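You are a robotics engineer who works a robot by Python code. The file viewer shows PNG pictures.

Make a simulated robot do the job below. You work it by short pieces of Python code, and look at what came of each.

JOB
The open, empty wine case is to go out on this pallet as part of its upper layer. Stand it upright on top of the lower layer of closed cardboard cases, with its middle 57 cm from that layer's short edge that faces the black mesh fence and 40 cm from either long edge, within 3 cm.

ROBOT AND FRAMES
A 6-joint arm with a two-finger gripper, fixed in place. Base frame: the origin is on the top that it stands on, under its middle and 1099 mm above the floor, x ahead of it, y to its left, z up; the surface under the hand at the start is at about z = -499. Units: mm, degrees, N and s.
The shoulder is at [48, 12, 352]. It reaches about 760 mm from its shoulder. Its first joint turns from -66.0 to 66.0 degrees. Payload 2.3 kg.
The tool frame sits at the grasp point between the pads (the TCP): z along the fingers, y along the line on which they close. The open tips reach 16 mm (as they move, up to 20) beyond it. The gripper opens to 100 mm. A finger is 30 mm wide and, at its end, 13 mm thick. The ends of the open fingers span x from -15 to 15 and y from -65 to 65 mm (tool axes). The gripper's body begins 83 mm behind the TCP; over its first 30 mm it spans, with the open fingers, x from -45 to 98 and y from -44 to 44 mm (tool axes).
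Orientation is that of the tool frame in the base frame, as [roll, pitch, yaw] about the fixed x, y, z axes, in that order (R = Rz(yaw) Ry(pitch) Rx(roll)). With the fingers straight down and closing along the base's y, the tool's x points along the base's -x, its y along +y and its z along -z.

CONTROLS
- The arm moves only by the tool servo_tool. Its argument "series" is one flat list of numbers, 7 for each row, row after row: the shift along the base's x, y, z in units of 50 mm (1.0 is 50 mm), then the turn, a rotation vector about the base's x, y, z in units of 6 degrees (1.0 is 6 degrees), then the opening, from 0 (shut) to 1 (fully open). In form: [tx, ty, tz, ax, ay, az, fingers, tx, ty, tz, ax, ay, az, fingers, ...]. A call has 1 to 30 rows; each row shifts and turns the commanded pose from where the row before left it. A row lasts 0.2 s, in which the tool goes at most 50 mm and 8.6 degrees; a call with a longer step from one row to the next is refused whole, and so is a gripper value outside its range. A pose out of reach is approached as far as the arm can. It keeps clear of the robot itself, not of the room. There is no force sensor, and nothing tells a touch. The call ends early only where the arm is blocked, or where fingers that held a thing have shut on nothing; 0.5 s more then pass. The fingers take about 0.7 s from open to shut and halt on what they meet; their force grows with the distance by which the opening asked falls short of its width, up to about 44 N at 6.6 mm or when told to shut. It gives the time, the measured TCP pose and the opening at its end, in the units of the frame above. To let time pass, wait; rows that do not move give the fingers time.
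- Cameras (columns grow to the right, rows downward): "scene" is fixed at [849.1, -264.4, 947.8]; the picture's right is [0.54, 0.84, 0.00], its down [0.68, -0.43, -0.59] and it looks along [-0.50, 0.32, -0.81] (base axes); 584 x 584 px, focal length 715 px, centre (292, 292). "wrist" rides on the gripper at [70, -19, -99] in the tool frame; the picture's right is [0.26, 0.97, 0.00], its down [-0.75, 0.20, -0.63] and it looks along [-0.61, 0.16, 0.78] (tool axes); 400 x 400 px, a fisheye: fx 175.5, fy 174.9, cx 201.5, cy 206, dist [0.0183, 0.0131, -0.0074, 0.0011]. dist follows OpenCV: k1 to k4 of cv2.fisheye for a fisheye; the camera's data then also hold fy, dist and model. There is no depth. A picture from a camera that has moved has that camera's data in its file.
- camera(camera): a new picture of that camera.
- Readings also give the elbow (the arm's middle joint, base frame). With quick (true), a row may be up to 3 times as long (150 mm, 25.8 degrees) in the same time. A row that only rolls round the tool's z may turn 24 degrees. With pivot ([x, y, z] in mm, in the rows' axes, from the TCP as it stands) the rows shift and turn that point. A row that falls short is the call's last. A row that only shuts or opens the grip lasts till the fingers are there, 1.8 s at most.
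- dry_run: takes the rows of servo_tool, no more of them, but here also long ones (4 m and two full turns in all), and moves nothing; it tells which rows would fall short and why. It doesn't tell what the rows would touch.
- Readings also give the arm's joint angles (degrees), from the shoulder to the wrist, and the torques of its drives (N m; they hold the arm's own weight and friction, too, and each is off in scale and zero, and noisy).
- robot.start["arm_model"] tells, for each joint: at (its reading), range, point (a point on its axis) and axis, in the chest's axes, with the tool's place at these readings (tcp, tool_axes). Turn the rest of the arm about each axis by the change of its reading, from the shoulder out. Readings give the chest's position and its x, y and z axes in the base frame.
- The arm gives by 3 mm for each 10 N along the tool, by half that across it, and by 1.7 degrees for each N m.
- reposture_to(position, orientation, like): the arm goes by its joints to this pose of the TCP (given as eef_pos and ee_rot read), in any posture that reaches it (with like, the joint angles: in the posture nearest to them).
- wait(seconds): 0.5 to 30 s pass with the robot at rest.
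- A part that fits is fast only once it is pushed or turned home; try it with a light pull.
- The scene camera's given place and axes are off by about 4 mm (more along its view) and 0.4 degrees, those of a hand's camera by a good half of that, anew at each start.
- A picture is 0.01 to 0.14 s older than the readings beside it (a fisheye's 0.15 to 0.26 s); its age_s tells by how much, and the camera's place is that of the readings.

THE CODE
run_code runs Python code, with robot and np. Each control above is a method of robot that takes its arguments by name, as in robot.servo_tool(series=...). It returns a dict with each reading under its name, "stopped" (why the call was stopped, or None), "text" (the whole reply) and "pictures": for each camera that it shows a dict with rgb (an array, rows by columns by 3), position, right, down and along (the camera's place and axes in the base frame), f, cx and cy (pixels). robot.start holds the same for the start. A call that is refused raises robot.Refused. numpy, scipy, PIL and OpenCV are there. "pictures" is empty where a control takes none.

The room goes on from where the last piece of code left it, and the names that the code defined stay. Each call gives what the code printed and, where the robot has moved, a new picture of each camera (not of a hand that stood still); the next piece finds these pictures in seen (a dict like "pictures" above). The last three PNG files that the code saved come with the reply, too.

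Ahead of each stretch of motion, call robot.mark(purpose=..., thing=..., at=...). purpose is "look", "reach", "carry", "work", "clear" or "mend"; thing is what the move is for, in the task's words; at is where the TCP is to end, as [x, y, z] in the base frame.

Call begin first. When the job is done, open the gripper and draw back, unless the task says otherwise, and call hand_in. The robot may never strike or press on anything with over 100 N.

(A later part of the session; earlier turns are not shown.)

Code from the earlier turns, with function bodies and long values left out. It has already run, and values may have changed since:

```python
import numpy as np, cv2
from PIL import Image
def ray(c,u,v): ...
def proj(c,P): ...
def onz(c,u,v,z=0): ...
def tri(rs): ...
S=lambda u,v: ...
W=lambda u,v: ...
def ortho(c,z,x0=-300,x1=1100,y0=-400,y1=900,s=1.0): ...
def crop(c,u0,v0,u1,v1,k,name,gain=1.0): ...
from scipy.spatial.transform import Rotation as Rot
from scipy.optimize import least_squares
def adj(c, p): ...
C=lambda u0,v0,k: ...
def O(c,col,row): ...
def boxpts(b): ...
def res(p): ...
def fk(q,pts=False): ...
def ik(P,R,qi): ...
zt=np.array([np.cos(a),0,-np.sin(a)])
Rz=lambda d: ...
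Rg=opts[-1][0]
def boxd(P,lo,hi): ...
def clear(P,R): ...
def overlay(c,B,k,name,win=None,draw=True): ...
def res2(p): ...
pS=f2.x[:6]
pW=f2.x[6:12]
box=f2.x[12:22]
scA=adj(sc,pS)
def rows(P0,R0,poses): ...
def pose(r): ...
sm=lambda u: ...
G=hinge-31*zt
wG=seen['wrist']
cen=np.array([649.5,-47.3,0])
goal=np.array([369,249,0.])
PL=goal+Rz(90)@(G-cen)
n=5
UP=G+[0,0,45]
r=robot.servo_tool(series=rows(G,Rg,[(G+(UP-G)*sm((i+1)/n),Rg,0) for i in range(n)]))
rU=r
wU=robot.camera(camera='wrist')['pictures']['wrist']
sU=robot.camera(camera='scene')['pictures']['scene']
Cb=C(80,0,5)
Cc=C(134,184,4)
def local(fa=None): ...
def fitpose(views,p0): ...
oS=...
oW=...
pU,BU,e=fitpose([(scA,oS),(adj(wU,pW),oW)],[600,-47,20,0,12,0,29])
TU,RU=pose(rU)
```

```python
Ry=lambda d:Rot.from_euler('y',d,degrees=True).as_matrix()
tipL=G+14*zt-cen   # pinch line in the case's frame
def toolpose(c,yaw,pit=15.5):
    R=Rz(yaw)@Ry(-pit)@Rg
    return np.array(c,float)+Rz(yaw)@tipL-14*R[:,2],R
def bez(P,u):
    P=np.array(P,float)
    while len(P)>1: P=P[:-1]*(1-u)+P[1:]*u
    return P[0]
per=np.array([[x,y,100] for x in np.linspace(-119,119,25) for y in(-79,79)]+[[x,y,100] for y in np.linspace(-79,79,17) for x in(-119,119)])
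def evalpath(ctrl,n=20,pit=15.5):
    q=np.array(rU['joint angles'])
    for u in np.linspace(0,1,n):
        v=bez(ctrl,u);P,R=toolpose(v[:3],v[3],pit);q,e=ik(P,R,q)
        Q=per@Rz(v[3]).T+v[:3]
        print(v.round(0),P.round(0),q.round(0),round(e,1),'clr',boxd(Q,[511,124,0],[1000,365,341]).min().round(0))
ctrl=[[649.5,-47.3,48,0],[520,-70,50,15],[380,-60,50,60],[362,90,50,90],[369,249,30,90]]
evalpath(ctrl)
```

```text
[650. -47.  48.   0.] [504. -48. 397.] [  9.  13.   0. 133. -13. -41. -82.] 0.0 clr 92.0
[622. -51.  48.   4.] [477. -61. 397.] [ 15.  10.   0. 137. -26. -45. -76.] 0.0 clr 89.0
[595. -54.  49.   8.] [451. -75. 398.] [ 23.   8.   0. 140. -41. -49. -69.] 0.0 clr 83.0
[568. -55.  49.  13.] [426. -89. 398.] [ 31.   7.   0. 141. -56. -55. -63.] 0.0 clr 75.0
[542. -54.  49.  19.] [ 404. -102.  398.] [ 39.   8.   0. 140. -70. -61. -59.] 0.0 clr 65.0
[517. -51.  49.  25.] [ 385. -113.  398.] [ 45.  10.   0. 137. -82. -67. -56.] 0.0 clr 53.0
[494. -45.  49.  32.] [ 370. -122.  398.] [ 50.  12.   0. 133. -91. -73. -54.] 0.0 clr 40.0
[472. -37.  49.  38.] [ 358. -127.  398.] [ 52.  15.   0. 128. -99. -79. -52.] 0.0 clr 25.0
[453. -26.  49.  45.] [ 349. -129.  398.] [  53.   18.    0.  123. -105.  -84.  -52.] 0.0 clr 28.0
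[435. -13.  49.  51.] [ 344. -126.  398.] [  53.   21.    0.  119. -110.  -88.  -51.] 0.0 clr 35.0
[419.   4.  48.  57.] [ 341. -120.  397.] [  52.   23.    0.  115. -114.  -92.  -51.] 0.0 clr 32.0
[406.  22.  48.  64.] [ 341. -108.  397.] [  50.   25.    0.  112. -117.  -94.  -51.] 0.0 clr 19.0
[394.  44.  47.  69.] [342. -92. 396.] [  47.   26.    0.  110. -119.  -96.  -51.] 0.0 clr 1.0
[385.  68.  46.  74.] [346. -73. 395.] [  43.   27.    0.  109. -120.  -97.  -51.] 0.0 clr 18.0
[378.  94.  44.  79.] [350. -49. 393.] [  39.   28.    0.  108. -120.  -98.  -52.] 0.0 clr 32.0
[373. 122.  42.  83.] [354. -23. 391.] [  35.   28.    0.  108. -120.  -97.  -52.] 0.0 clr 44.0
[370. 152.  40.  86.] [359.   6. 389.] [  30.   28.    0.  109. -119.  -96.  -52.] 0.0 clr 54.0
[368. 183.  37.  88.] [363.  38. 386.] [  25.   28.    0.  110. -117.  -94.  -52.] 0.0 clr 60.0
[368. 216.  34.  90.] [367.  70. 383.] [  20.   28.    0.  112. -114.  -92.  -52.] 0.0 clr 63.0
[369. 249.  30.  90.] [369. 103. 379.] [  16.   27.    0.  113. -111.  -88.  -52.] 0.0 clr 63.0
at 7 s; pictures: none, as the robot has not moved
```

```python
from scipy.optimize import minimize
def quickq(P,R):
    w=P-213*R[:,2];az=np.arctan2(w[1],w[0]);rr_=np.hypot(w[0],w[1])-50;dz=w[2]-351.7;D=np.hypot(rr_,dz)
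    el=np.degrees(np.arccos(np.clip((298.2**2+244.4**2-D*D)/(2*298.2*244.4),-1,1)))
    aw=np.arccos(np.clip((244.4**2+D*D-298.2**2)/(2*244.4*D),-1,1));e4=np.arctan2(dz,rr_)-aw-np.radians(6.1)
    ax=np.array([np.cos(e4)*np.cos(az),np.cos(e4)*np.sin(az),np.sin(e4)])
    return -np.degrees(az),191.1-el,np.degrees(np.arccos(ax@R[:,2]))
def sd(p,h):
    d=np.abs(p)-h;return np.linalg.norm(np.maximum(d,0),axis=-1)+np.minimum(d.max(-1),0)
def clr(v):
    R=Rz(v[3])[:2,:2];a=sd(R.T@(np.array([511,124])-v[:2]),np.array([119,79]))
    Q=np.array([[119,79],[119,-79],[-119,79],[-119,-79]])@R.T+v[:2]
    return min(a,sd(Q-[755,244],np.array([244,120])).min())
def mk(x): return [[649.5,-47.3,48,0],[x[0],x[1],55,x[2]],[x[3],x[4],55,x[5]],[x[6],x[7],55,x[8]],[369,249,28,90]]
us=np.linspace(0,1,50)
def cost(x):
    V=np.array([bez(mk(x),u) for u in us]);c=0;Ps=[]
    for v in V:
        P,R=toolpose(v[:3],v[3]);j1,j3,j5=quickq(P,R);Ps.append(P)
        c+=max(0,42-clr(v))**2+4*max(0,j1-58)**2+4*max(0,j3-142)**2+4*max(0,j5-106)**2+4*max(0,v[3]-90)**2
    Ps=np.array(Ps)
    return c+.01*((np.diff(V[:,:2],axis=0)**2).sum()+(np.diff(Ps,axis=0)**2).sum())
o=minimize(cost,[520,-70,15,350,-90,60,340,50,85],method='BFGS');ctrl=mk(o.x);print(np.round(ctrl),o.fun)
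evalpath(ctrl)
```

```text
[[ 650.  -47.   48.    0.]
 [ 575.  -73.   55.   -1.]
 [ 256. -106.   55.   85.]
 [ 335.  122.   55.   91.]
 [ 369.  249.   28.   90.]] 113.55209692029983
[650. -47.  48.   0.] [504. -48. 397.] [  9.  13.   0. 133. -13. -41. -82.] 0.0 clr 92.0
[630. -53.  49.   1.] [484. -56. 398.] [ 12.  10.   0. 136. -19. -43. -79.] 0.0 clr 95.0
[605. -57.  51.   5.] [459. -69. 400.] [ 18.   7.   0. 140. -32. -46. -73.] 0.0 clr 93.0
[575. -61.  51.  10.] [432. -86. 400.] [ 28.   6.   0. 142. -49. -51. -65.] 0.0 clr 87.0
[544. -62.  52.  16.] [ 404. -103.  401.] [ 38.   6.   0. 141. -67. -59. -59.] 0.0 clr 77.0
[511. -61.  53.  24.] [ 378. -120.  402.] [ 47.   9.   0. 137. -83. -67. -55.] 0.0 clr 64.0
[479. -57.  53.  32.] [ 356. -134.  402.] [ 53.  12.   0. 132. -95. -76. -53.] 0.0 clr 50.0
[449. -49.  53.  40.] [ 338. -144.  402.] [  57.   16.    0.  125. -105.  -83.  -51.] 0.0 clr 42.0
[422. -38.  53.  48.] [ 325. -147.  402.] [  58.   20.    0.  119. -112.  -90.  -51.] 0.0 clr 62.0
[398. -24.  53.  56.] [ 317. -145.  402.] [  57.   23.    0.  114. -117.  -95.  -51.] 0.0 clr 67.0
[378.  -5.  53.  63.] [ 313. -136.  402.] [  55.   25.    0.  110. -121.  -99.  -52.] 0.0 clr 56.0
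[362.  16.  52.  70.] [ 312. -121.  401.] [  52.   26.    0.  108. -124. -101.  -52.] 0.0 clr 41.0
[351.  40.  51.  76.] [ 315. -101.  400.] [  49.   27.    0.  108. -125. -102.  -53.] 0.0 clr 54.0
[344.  67.  49.  80.] [320. -76. 398.] [  44.   27.    0.  108. -125. -102.  -53.] 0.0 clr 69.0
[342.  97.  47.  84.] [326. -48. 396.] [  40.   27.    0.  109. -125. -101.  -54.] 0.0 clr 78.0
[343. 127.  44.  87.] [335. -18. 394.] [  35.   27.    0.  110. -123.  -99.  -54.] 0.0 clr 82.0
[347. 159.  41.  88.] [344.  13. 390.] [  30.   27.    0.  111. -121.  -97.  -53.] 0.0 clr 82.0
[354. 190.  38.  90.] [353.  45. 387.] [  25.   27.    0.  112. -118.  -94.  -53.] 0.0 clr 77.0
[361. 221.  33.  90.] [362.  75. 382.] [  20.   27.    0.  113. -114.  -91.  -53.] 0.0 clr 71.0
[369. 249.  28.  90.] [369. 103. 377.] [  16.   27.    0.  114. -111.  -88.  -53.] 0.0 clr 63.0
at 7 s; pictures: none, as the robot has not moved
```

```python
n=7;u1=0.09;ps=[]
for i in range(n):
    t=(i+1)/n;v=bez(ctrl,u1*sm(t)**1.5);P,R=toolpose(v[:3],v[3],15.5*sm(t));ps.append((P,R,0))
ser=rows(UP,Rg,ps);print(np.array(ser).reshape(-1,7).round(2))
d=robot.dry_run(series=ser);print(d['text'])
PL,RL=toolpose([369,249,0],90)
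if 'every row is in reach' in d['text']:
    robot.mark(purpose='carry',thing='open, empty wine case',at=[float(v) for v in PL.round(1)])
    r=robot.servo_tool(series=ser);print(r['text']);cmd=ps[-1][:2];print(cmd[0],bez(ctrl,u1))
```

```text
[[-0.01 -0.    0.06 -0.   -0.14 -0.    0.  ]
 [-0.05 -0.01 -0.01 -0.   -0.37 -0.    0.  ]
 [-0.1  -0.04 -0.01  0.   -0.5   0.02  0.  ]
 [-0.16 -0.07 -0.    0.   -0.55  0.09  0.  ]
 [-0.2  -0.09 -0.    0.01 -0.5   0.17  0.  ]
 [-0.17 -0.09 -0.    0.01 -0.37  0.19  0.  ]
 [-0.07 -0.04 -0.    0.01 -0.14  0.09  0.  ]]
every row is in reach
time: 8.6
eef_pos: [467.0, -65.7, 399.7]
ee_rot: [-104.8, -0.2, -86.7]
width: 3.2
joint angles: [16.5, 7.9, 0.0, 138.9, -27.7, -44.6, -74.9]
joint torques: [-0.8, -7.12, -0.2, -4.5, 0.37, -1.93, 0.04]
elbow: [110.2, -32.6, 644.5]
joints allow a turn about the tool's z of: [240.0, -90.0]
chest position: [0.1, -0.6, 351.7]
chest axes: [[1.0, 0.0, 0.0], [0.0, 1.0, 0.0], [0.0, 0.0, 1.0]]
[467.03056597 -64.73058275 399.20330132] [612.55295292 -56.12462508  50.19798126   3.30582987]
at 9 s; pictures: scene, wrist
```

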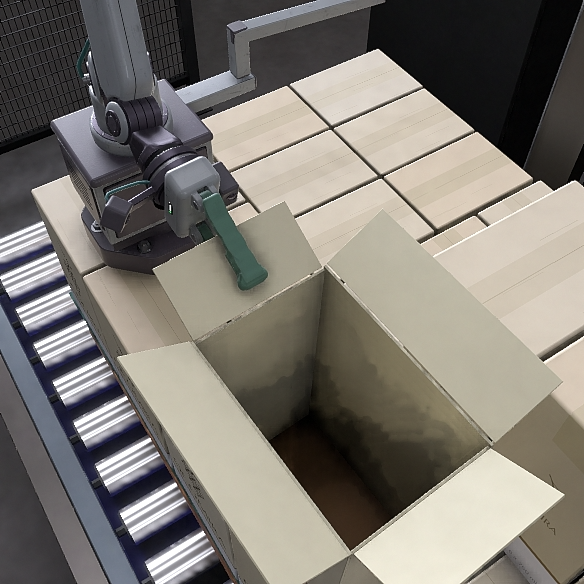

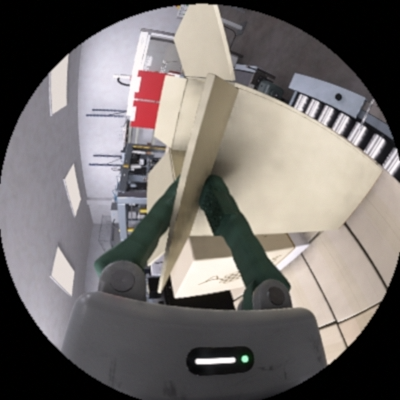

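```python
r2=r;s2=seen['scene'];w3=seen['wrist']
def placed(c,yaw): return {k:Rz(yaw)@v+np.array(c) for k,v in local().items()}
v=bez(ctrl,u1);B=placed(v[:3],v[3])
overlay(adj(s2,pS),B,3,'a.png');overlay(adj(w3,pW),B,4,'b.png')
```

```text
at 9 s; pictures: a.png, b.png
```

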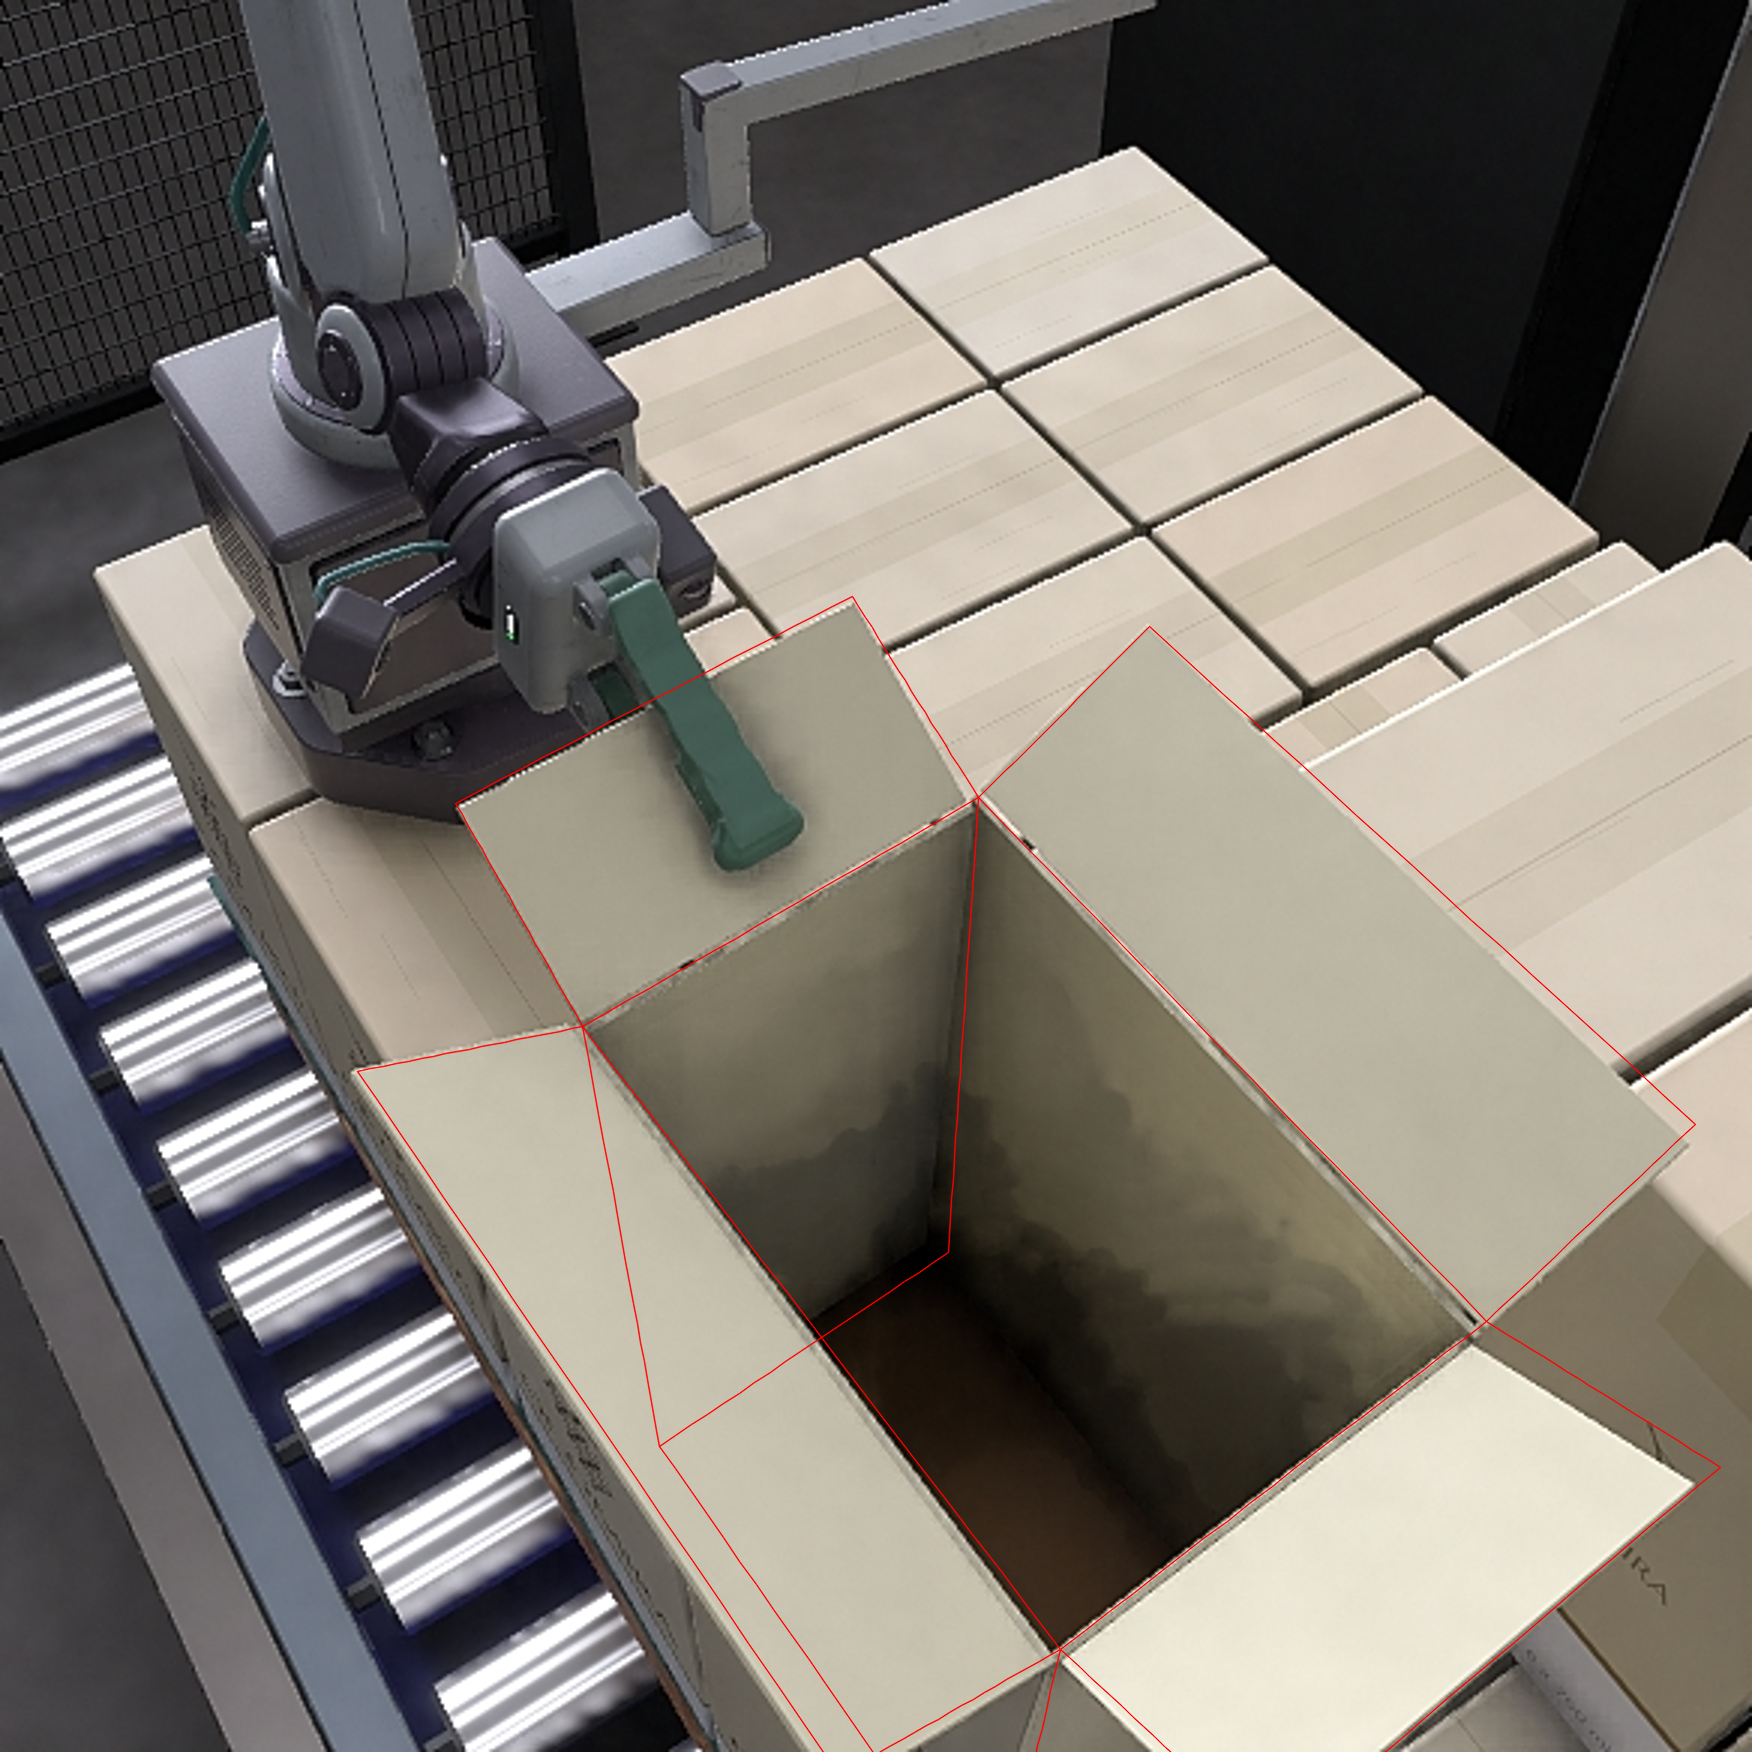

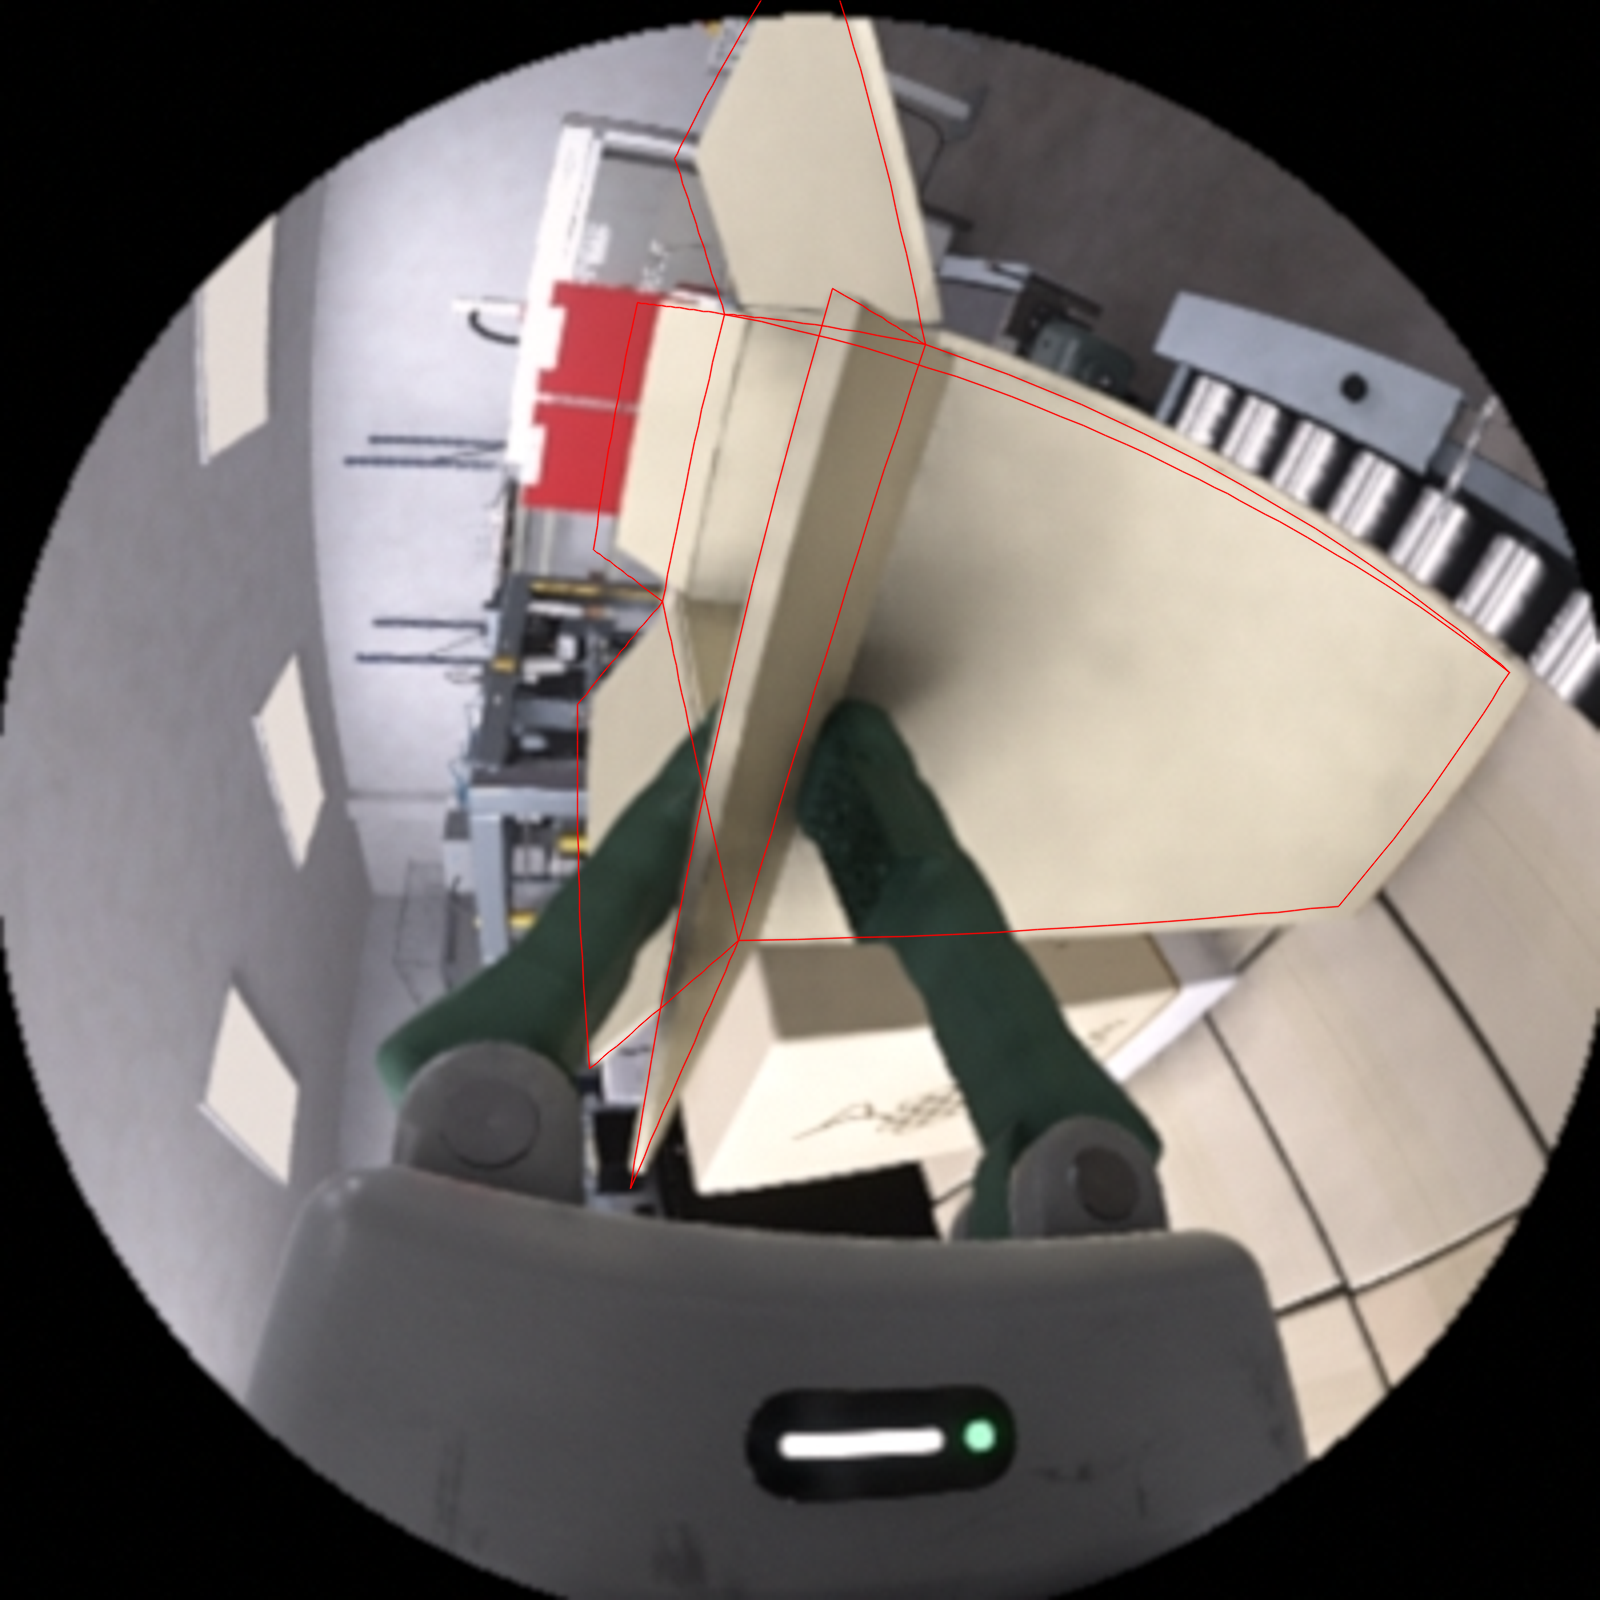

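```python
oS={'tnR':S(459,806),'tnL':S(853,603),'nR':S(584,1028),'nL':S(976,800),'tRn':S(353,1069),'tLn':S(1149,631),'tLf':S(1689,1145),'fL':S(1478,1337),'fR':S(1055,1658),'tfL':S(1694,1486),'inL':S(926,1246)}
oW={'tRf':W(697,158),'tfR':W(660,305),'tfL':W(615,548),'fR':W(748,314),'fL':W(683,597),'bnR':W(1528,680),'bnL':W(1355,912),'tnR':W(846,296),'tnL':W(636,1184)}
p2,B2,e=fitpose([(scA,oS),(adj(w3,pW),oW)],[610,-56,50,0,0,3,29]);print(p2.round(1),e)
dp=float(np.clip(p2[4],0,2.5));pit=15.5+dp
n=24;ps=[]
for i in range(n):
    t=(i+1)/n;v=bez(ctrl,u1+(1-u1)*sm(t));P,R=toolpose(v[:3],v[3],15.5+dp*sm(min(1,2*t)));ps.append((P,R,0))
ser=rows(*cmd,ps);print(np.abs(np.array(ser).reshape(-1,7)).max(0).round(2), np.max([quickq(P,R) for P,R,_ in ps],0))
d=robot.dry_run(series=ser);print(d['text'])
PL,RL=toolpose([369,249,0],90,pit)
if 'every row is in reach' in d['text']:
    robot.mark(purpose='carry',thing='open, empty wine case',at=[float(v) for v in PL.round(1)])
    r=robot.servo_tool(series=ser);print(r['text']);cmd=ps[-1][:2];print(cmd[0])
```

```text
[601.7 -59.7  44.2  -0.4   1.7   3.1  28. ] 0.9524444179457394
[0.42 0.58 0.06 0.02 0.03 1.39 0.  ] [ 58.22868964 141.91845057 103.2889923 ]
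every row is in reach
time: 13.9
eef_pos: [368.9, 102.3, 376.4]
ee_rot: [-102.7, -0.5, 0.0]
width: 3.2
joint angles: [15.9, 28.5, 0.0, 114.0, -110.2, -89.2, -54.6]
joint torques: [-0.33, -7.34, -0.28, -2.63, 1.17, -1.75, 0.05]
elbow: [203.3, -55.8, 602.7]
joints allow a turn about the tool's z of: [220.0, -110.0]
chest position: [0.1, -0.6, 351.7]
chest axes: [[1.0, 0.0, 0.0], [0.0, 1.0, 0.0], [0.0, 0.0, 1.0]]
[369.2        103.12413229 376.59575347]
at 14 s; pictures: scene, wrist
```

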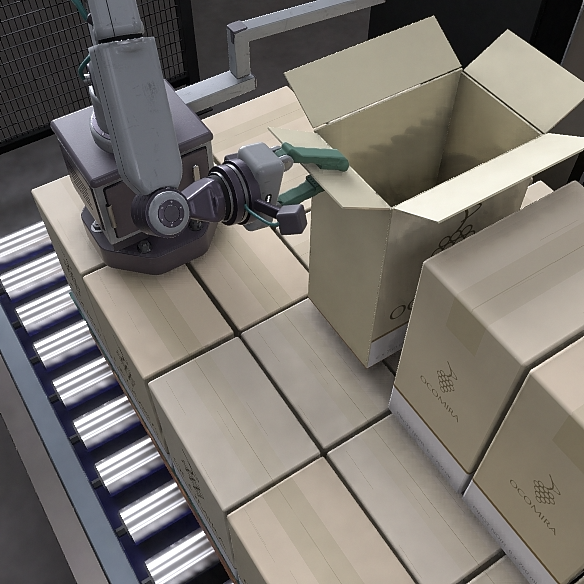

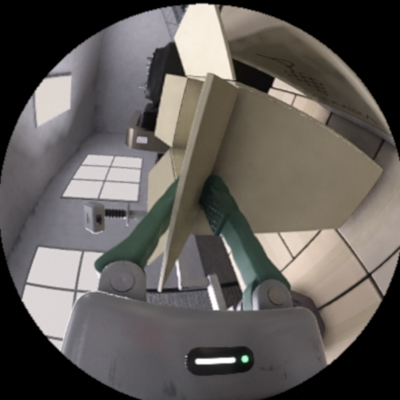

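```python
r3=r;s3=seen['scene'];w4=seen['wrist']
B=placed([369,249,28],90)
overlay(adj(s3,pS),B,3,'a.png');overlay(adj(w4,pW),B,4,'b.png')
Image.fromarray(ortho(adj(s3,pS),0)).save('o_s.png')
```

```text
at 14 s; pictures: a.png, b.png, o_s.png
```

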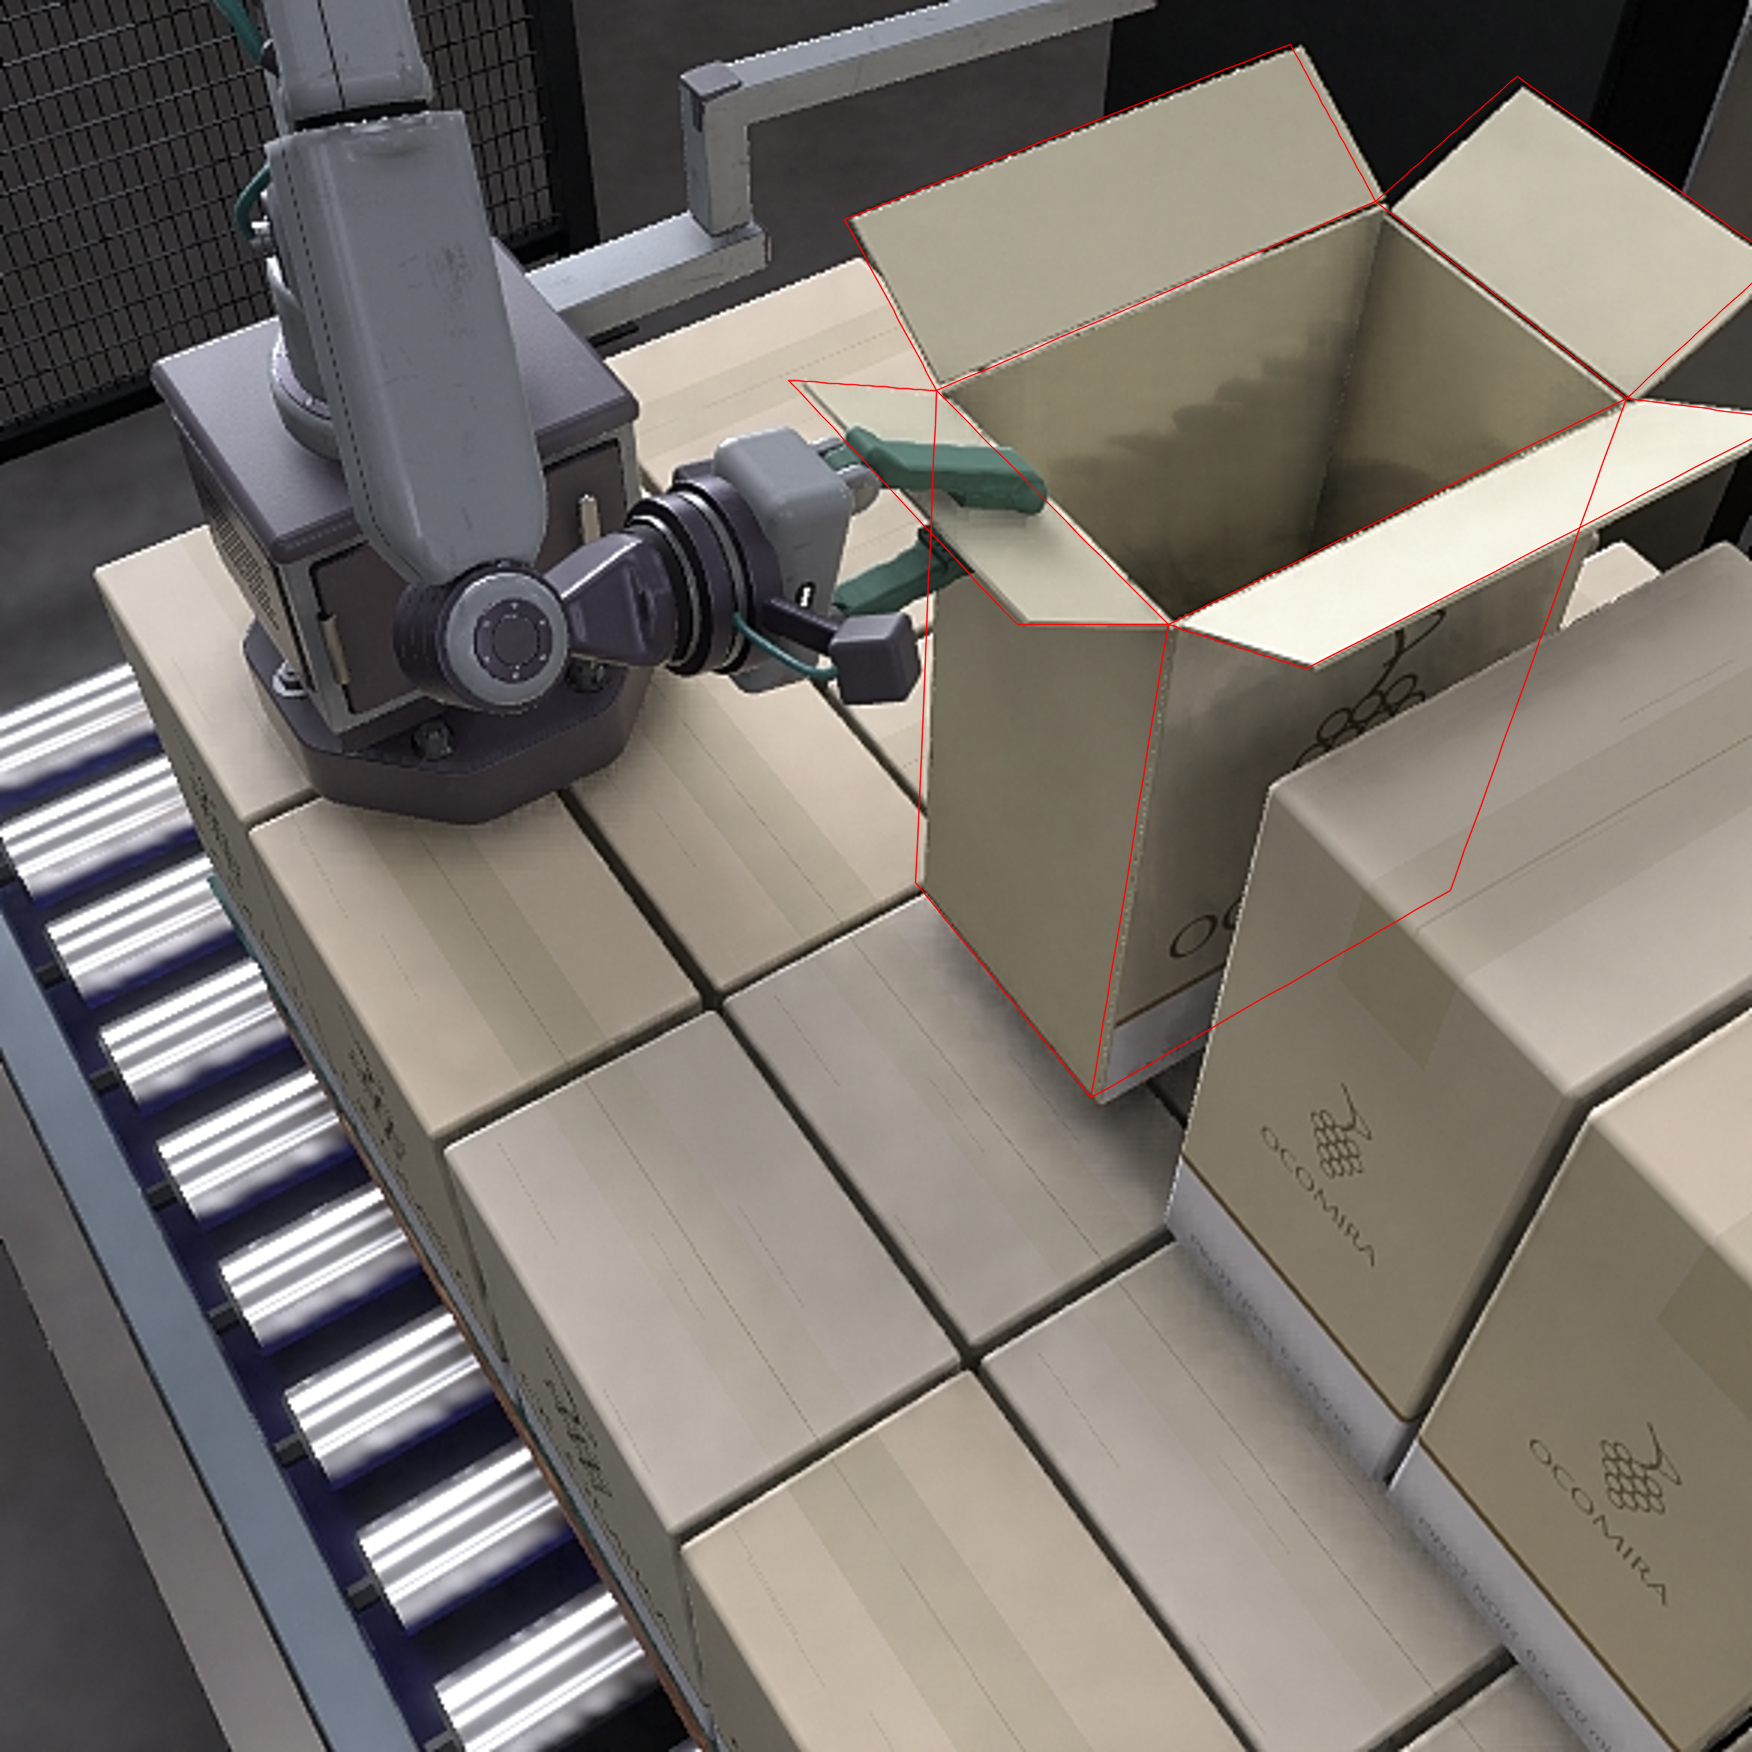

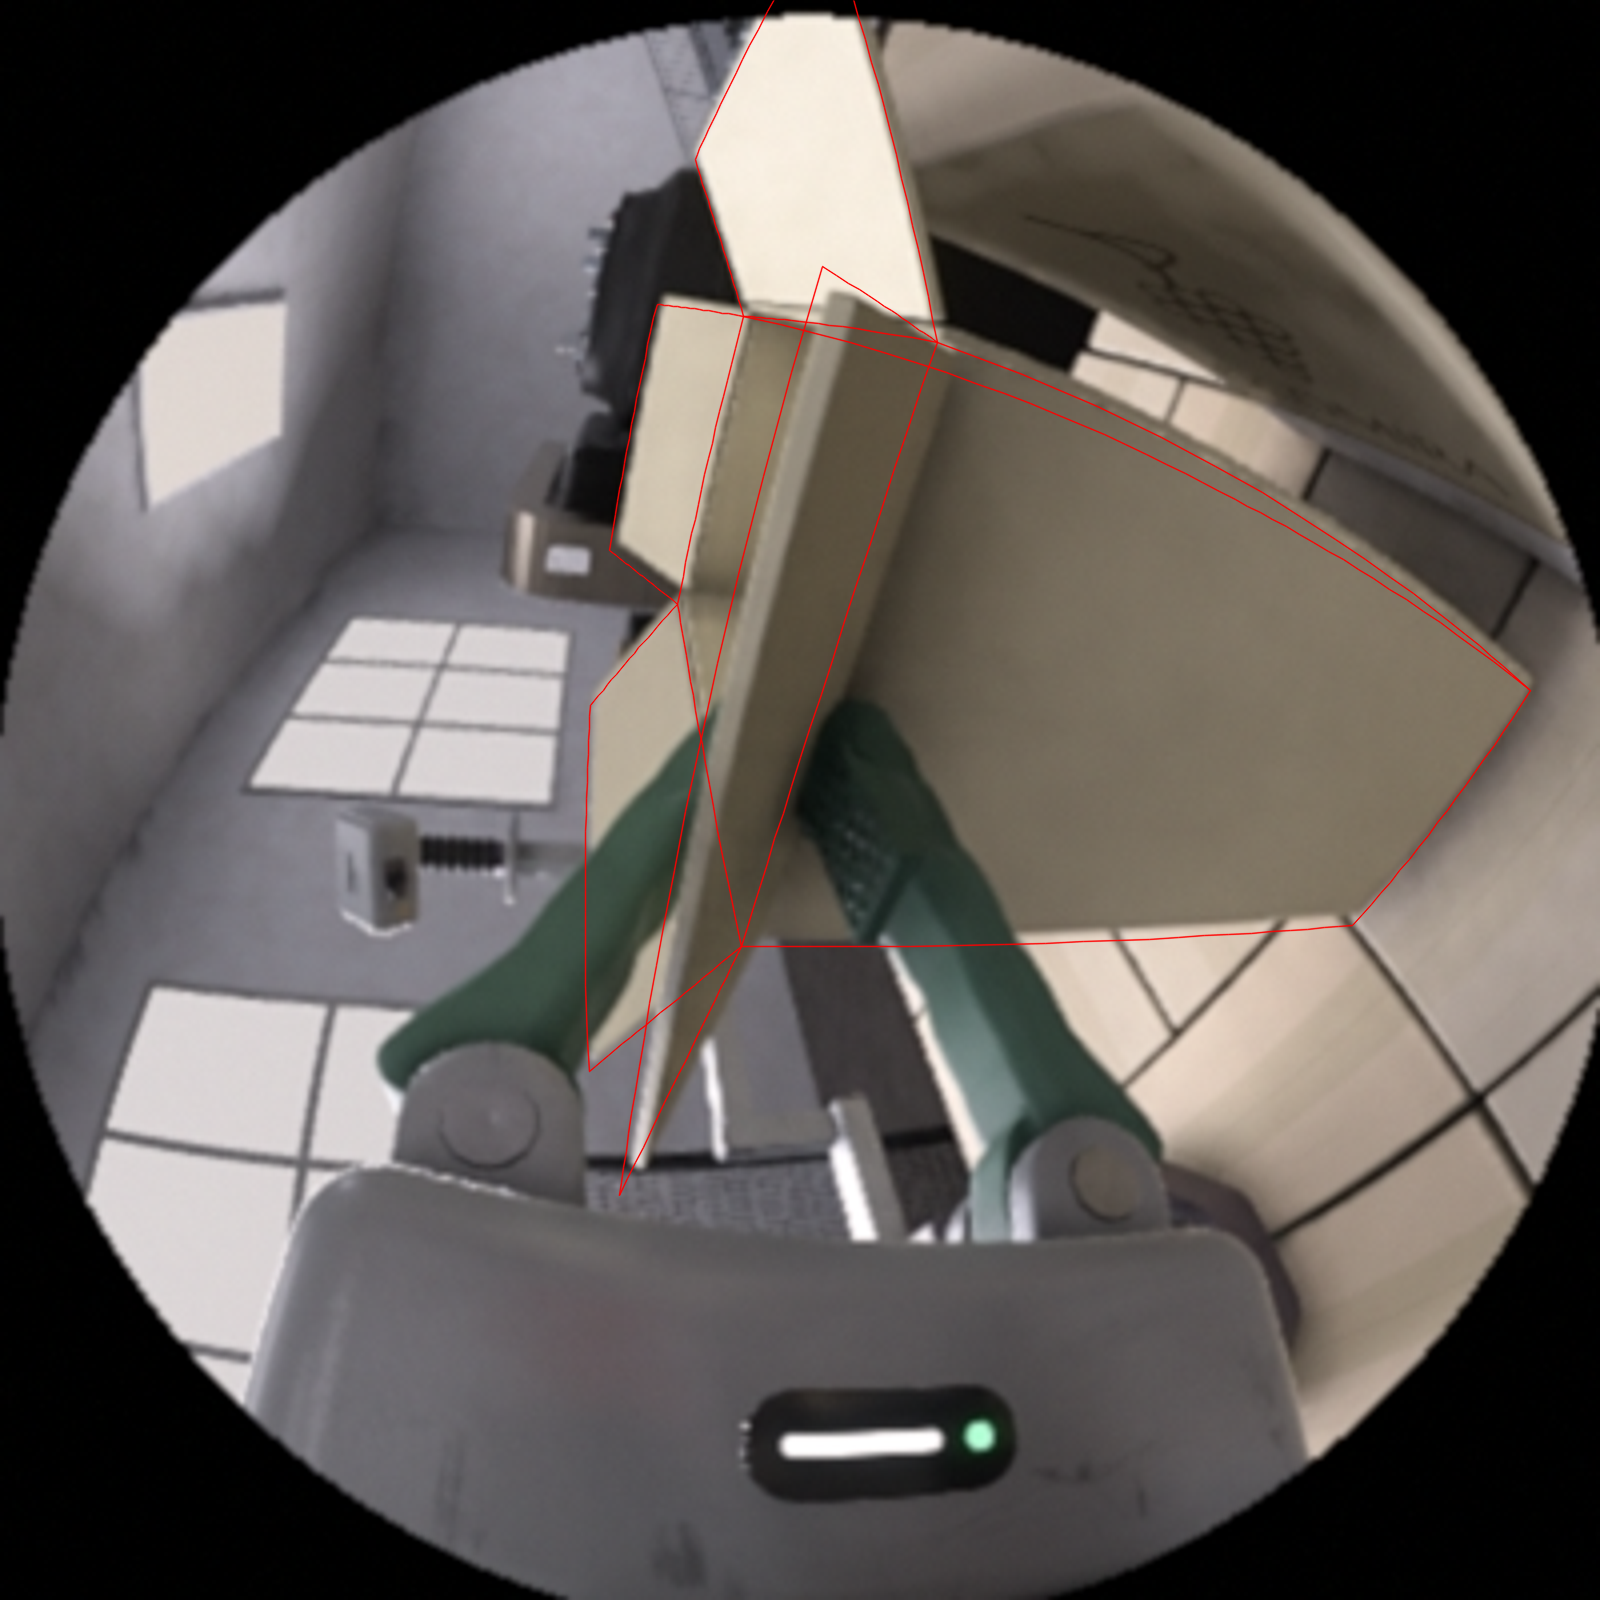

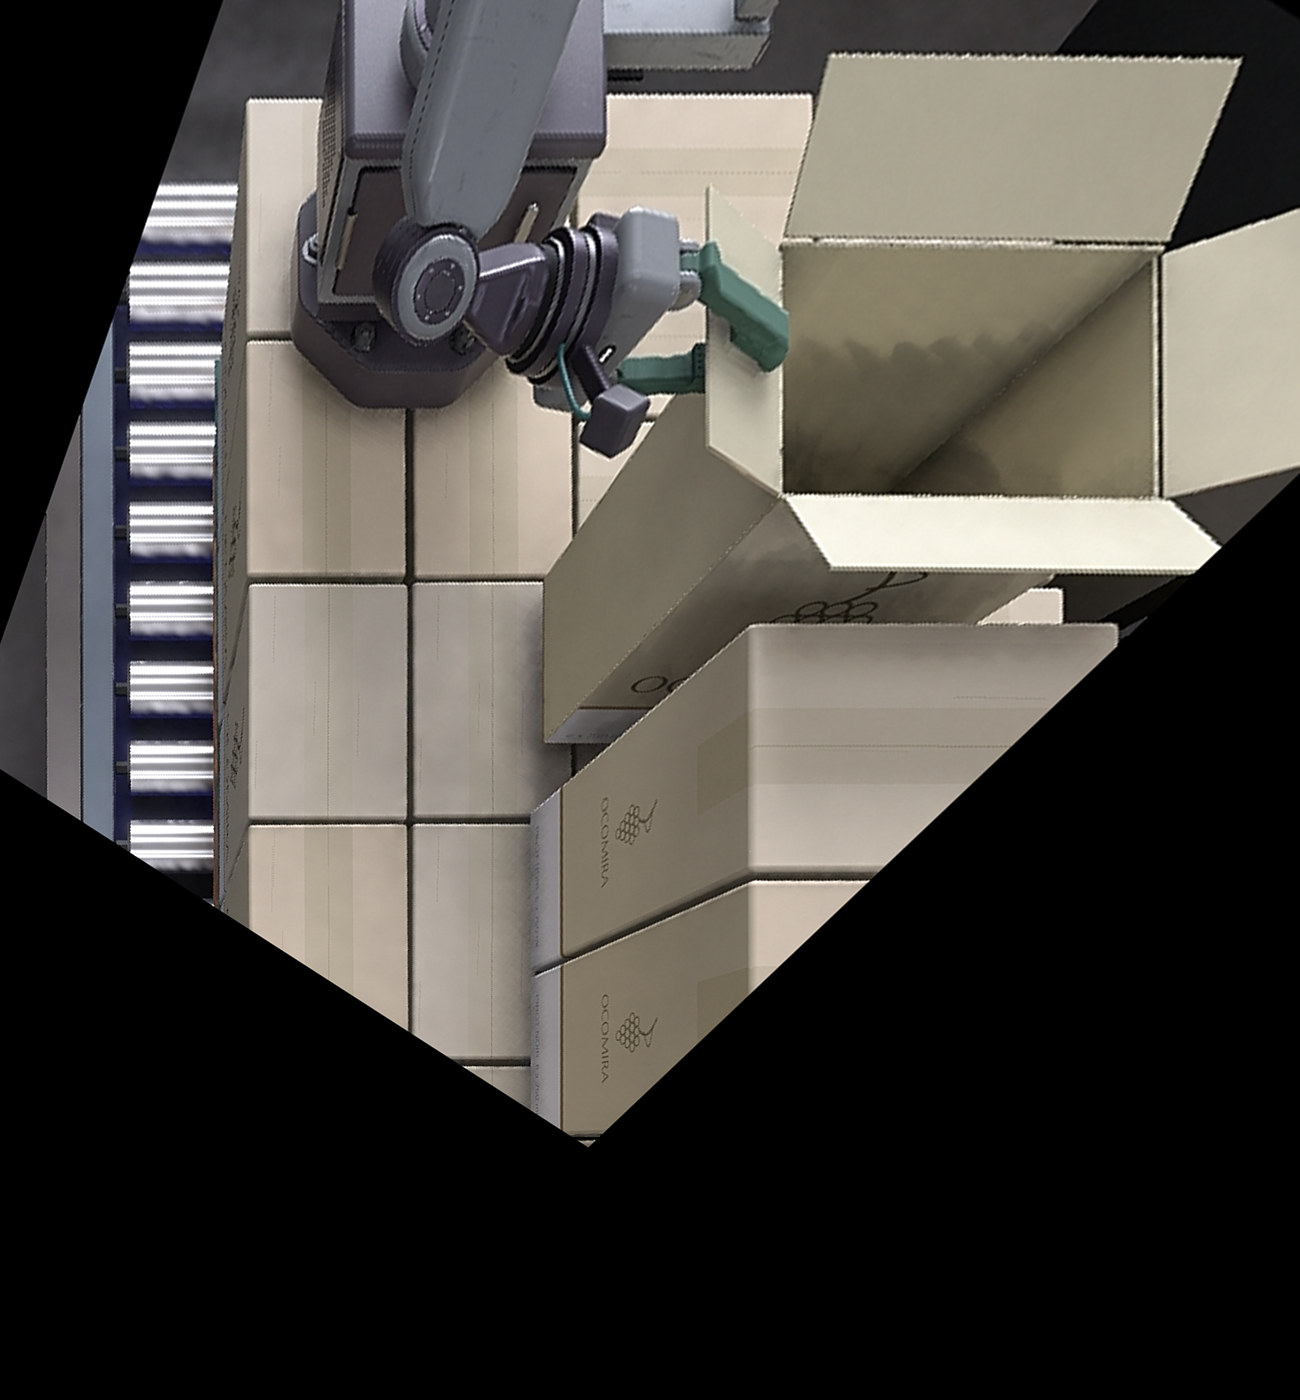

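```python
oS={'tnL':S(802,384),'tnR':S(1026,622),'nL':S(943,392),'nR':S(1172,626),'tLn':S(855,220),'tLf':S(1301,47),'fL':S(1386,209),'fR':S(1630,402),'tfL':S(1522,88),'tRn':S(1313,668),'bnR':S(1100,1104),'bnL':S(924,888)}
oW={'tRf':W(697,158),'tfR':W(663,297),'tfL':W(617,540),'fR':W(750,310),'fL':W(686,592),'bnR':W(1533,680),'bnL':W(1358,914),'tnR':W(843,293),'tnL':W(640,1168)}
p3,B3,e=fitpose([(scA,oS),(adj(w4,pW),oW)],[369,249,28,0,0,90,29]);print(p3.round(1),e,[B3[k][2].round(1) for k in('bnL','bnR','bfL','bfR')])
assert abs(p3[2]-27)<4 and np.linalg.norm(p3[:2]-[369,249])<8
PD=cmd[0]+[369-p3[0],249-p3[1],-p3[2]-1];RL=cmd[1];print(PD)
robot.mark(purpose='carry',thing='open, empty wine case',at=[float(v) for v in PD.round(1)])
n=5
r=robot.servo_tool(series=rows(*cmd,[(cmd[0]+(PD-cmd[0])*sm((i+1)/n),RL,0) for i in range(n)]));print(r['text']);cmd=(PD,RL)
```

```text
[373.7 252.7  24.3  -0.6   0.1  89.5  28.4] 0.7929682911386153 [np.float64(23.7), np.float64(25.4), np.float64(23.1), np.float64(24.8)]
[364.45786872  99.42192549 351.3245436 ]
time: 15.3
eef_pos: [364.9, 98.4, 352.7]
ee_rot: [-102.7, 0.0, 0.0]
width: 3.2
joint angles: [16.5, 31.9, 0.0, 116.0, -110.6, -87.8, -59.3]
joint torques: [-0.35, -7.22, -0.21, -1.78, 0.91, -1.72, -0.06]
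elbow: [219.1, -64.1, 589.8]
joints allow a turn about the tool's z of: [230.0, -110.0]
chest position: [0.1, -0.6, 351.7]
chest axes: [[1.0, 0.0, 0.0], [0.0, 1.0, 0.0], [0.0, 0.0, 1.0]]
at 15 s; pictures: scene, wrist
```

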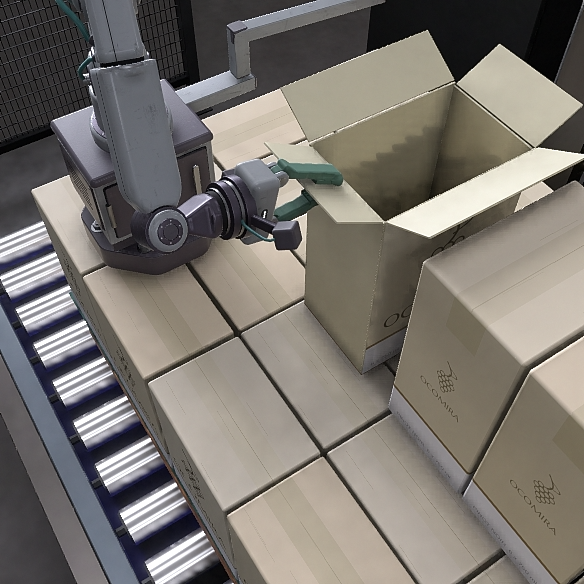

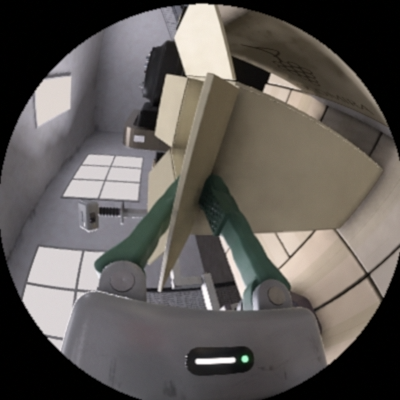

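```python
w5=seen['wrist'];s5=seen['scene']
PD2=PD+[0,0,-3.2]
robot.mark(purpose='carry',thing='open, empty wine case',at=[float(v) for v in PD2.round(1)])
r=robot.servo_tool(series=rows(*cmd,[(PD2,RL,0)]));print(r['text']);cmd=(PD2,RL)
```

```text
time: 15.8
eef_pos: [364.5, 99.7, 350.2]
ee_rot: [-102.4, 0.1, 0.0]
width: 3.2
joint angles: [16.6, 32.2, 0.0, 115.9, -110.5, -88.0, -59.6]
joint torques: [-0.49, -4.49, -0.24, -1.1, -0.51, -0.22, -0.05]
elbow: [221.3, -66.6, 587.3]
joints allow a turn about the tool's z of: [230.0, -110.0]
chest position: [0.1, -0.6, 351.7]
chest axes: [[1.0, 0.0, 0.0], [0.0, 1.0, 0.0], [0.0, 0.0, 1.0]]
at 16 s; pictures: scene, wrist
```

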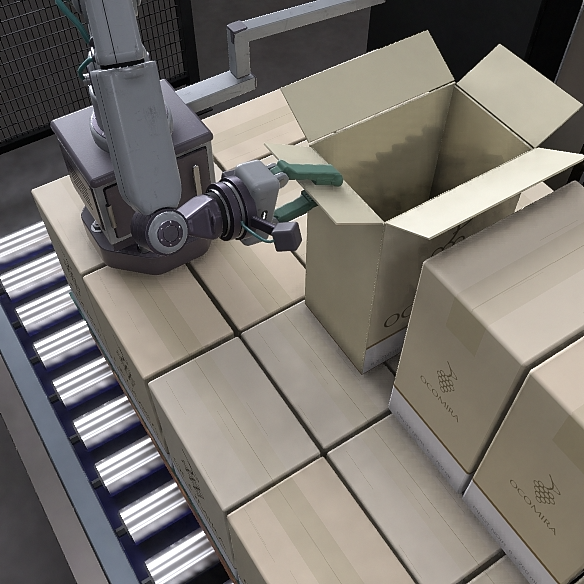

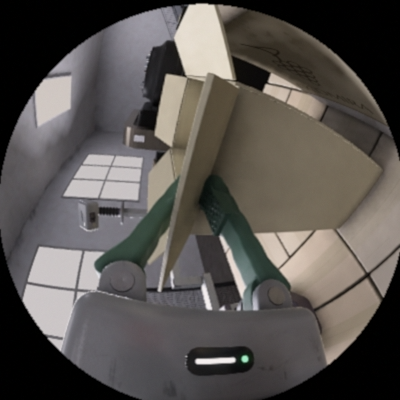

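```python
PB=PD2+150*np.array([0,-np.cos(np.radians(28)),np.sin(np.radians(28))])
n=7
ps=[(PD2,RL,0.5)]+[(PD2+(PB-PD2)*sm((i+1)/n),RL,min(1,0.5+0.125*(i+1))) for i in range(n)]
ser=rows(*cmd,ps);d=robot.dry_run(series=ser);print(d['text'])
if 'every row is in reach' in d['text']:
    robot.mark(purpose='clear',thing='open, empty wine case',at=[float(v) for v in PB.round(1)])
    r=robot.servo_tool(series=ser);print(r['text']);cmd=(PB,RL)
```

```text
every row is in reach
time: 18.5
eef_pos: [363.3, -33.8, 419.5]
ee_rot: [-102.7, 0.0, 0.1]
width: 99.7
joint angles: [33.7, 31.4, 0.0, 95.6, -121.7, -107.5, -45.8]
joint torques: [-0.02, -7.14, -0.2, -2.82, 0.67, -0.95, -0.04]
elbow: [191.8, -125.8, 592.9]
joints allow a turn about the tool's z of: [210.0, -120.0]
chest position: [0.1, -0.6, 351.7]
chest axes: [[1.0, 0.0, 0.0], [0.0, 1.0, 0.0], [0.0, 0.0, 1.0]]
at 18 s; pictures: scene, wrist
```

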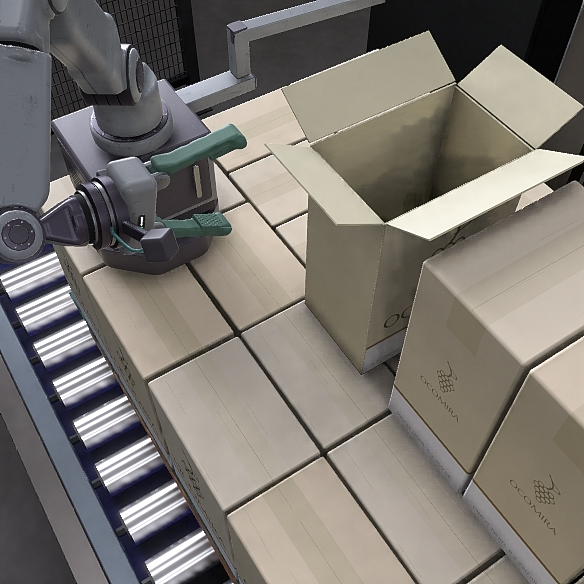

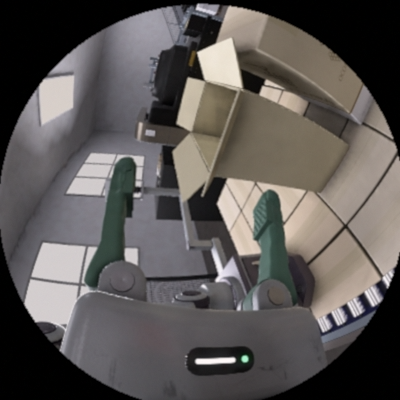

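```python
s6=seen['scene'];w6=seen['wrist'];B=placed([369,249,0],90)
overlay(adj(s6,pS),B,3,'a.png');overlay(adj(w6,pW),B,4,'b.png')
Image.fromarray(ortho(adj(s6,pS),0,x1=700)).save('o_s.png')
```

```text
at 18 s; pictures: a.png, b.png, o_s.png
```

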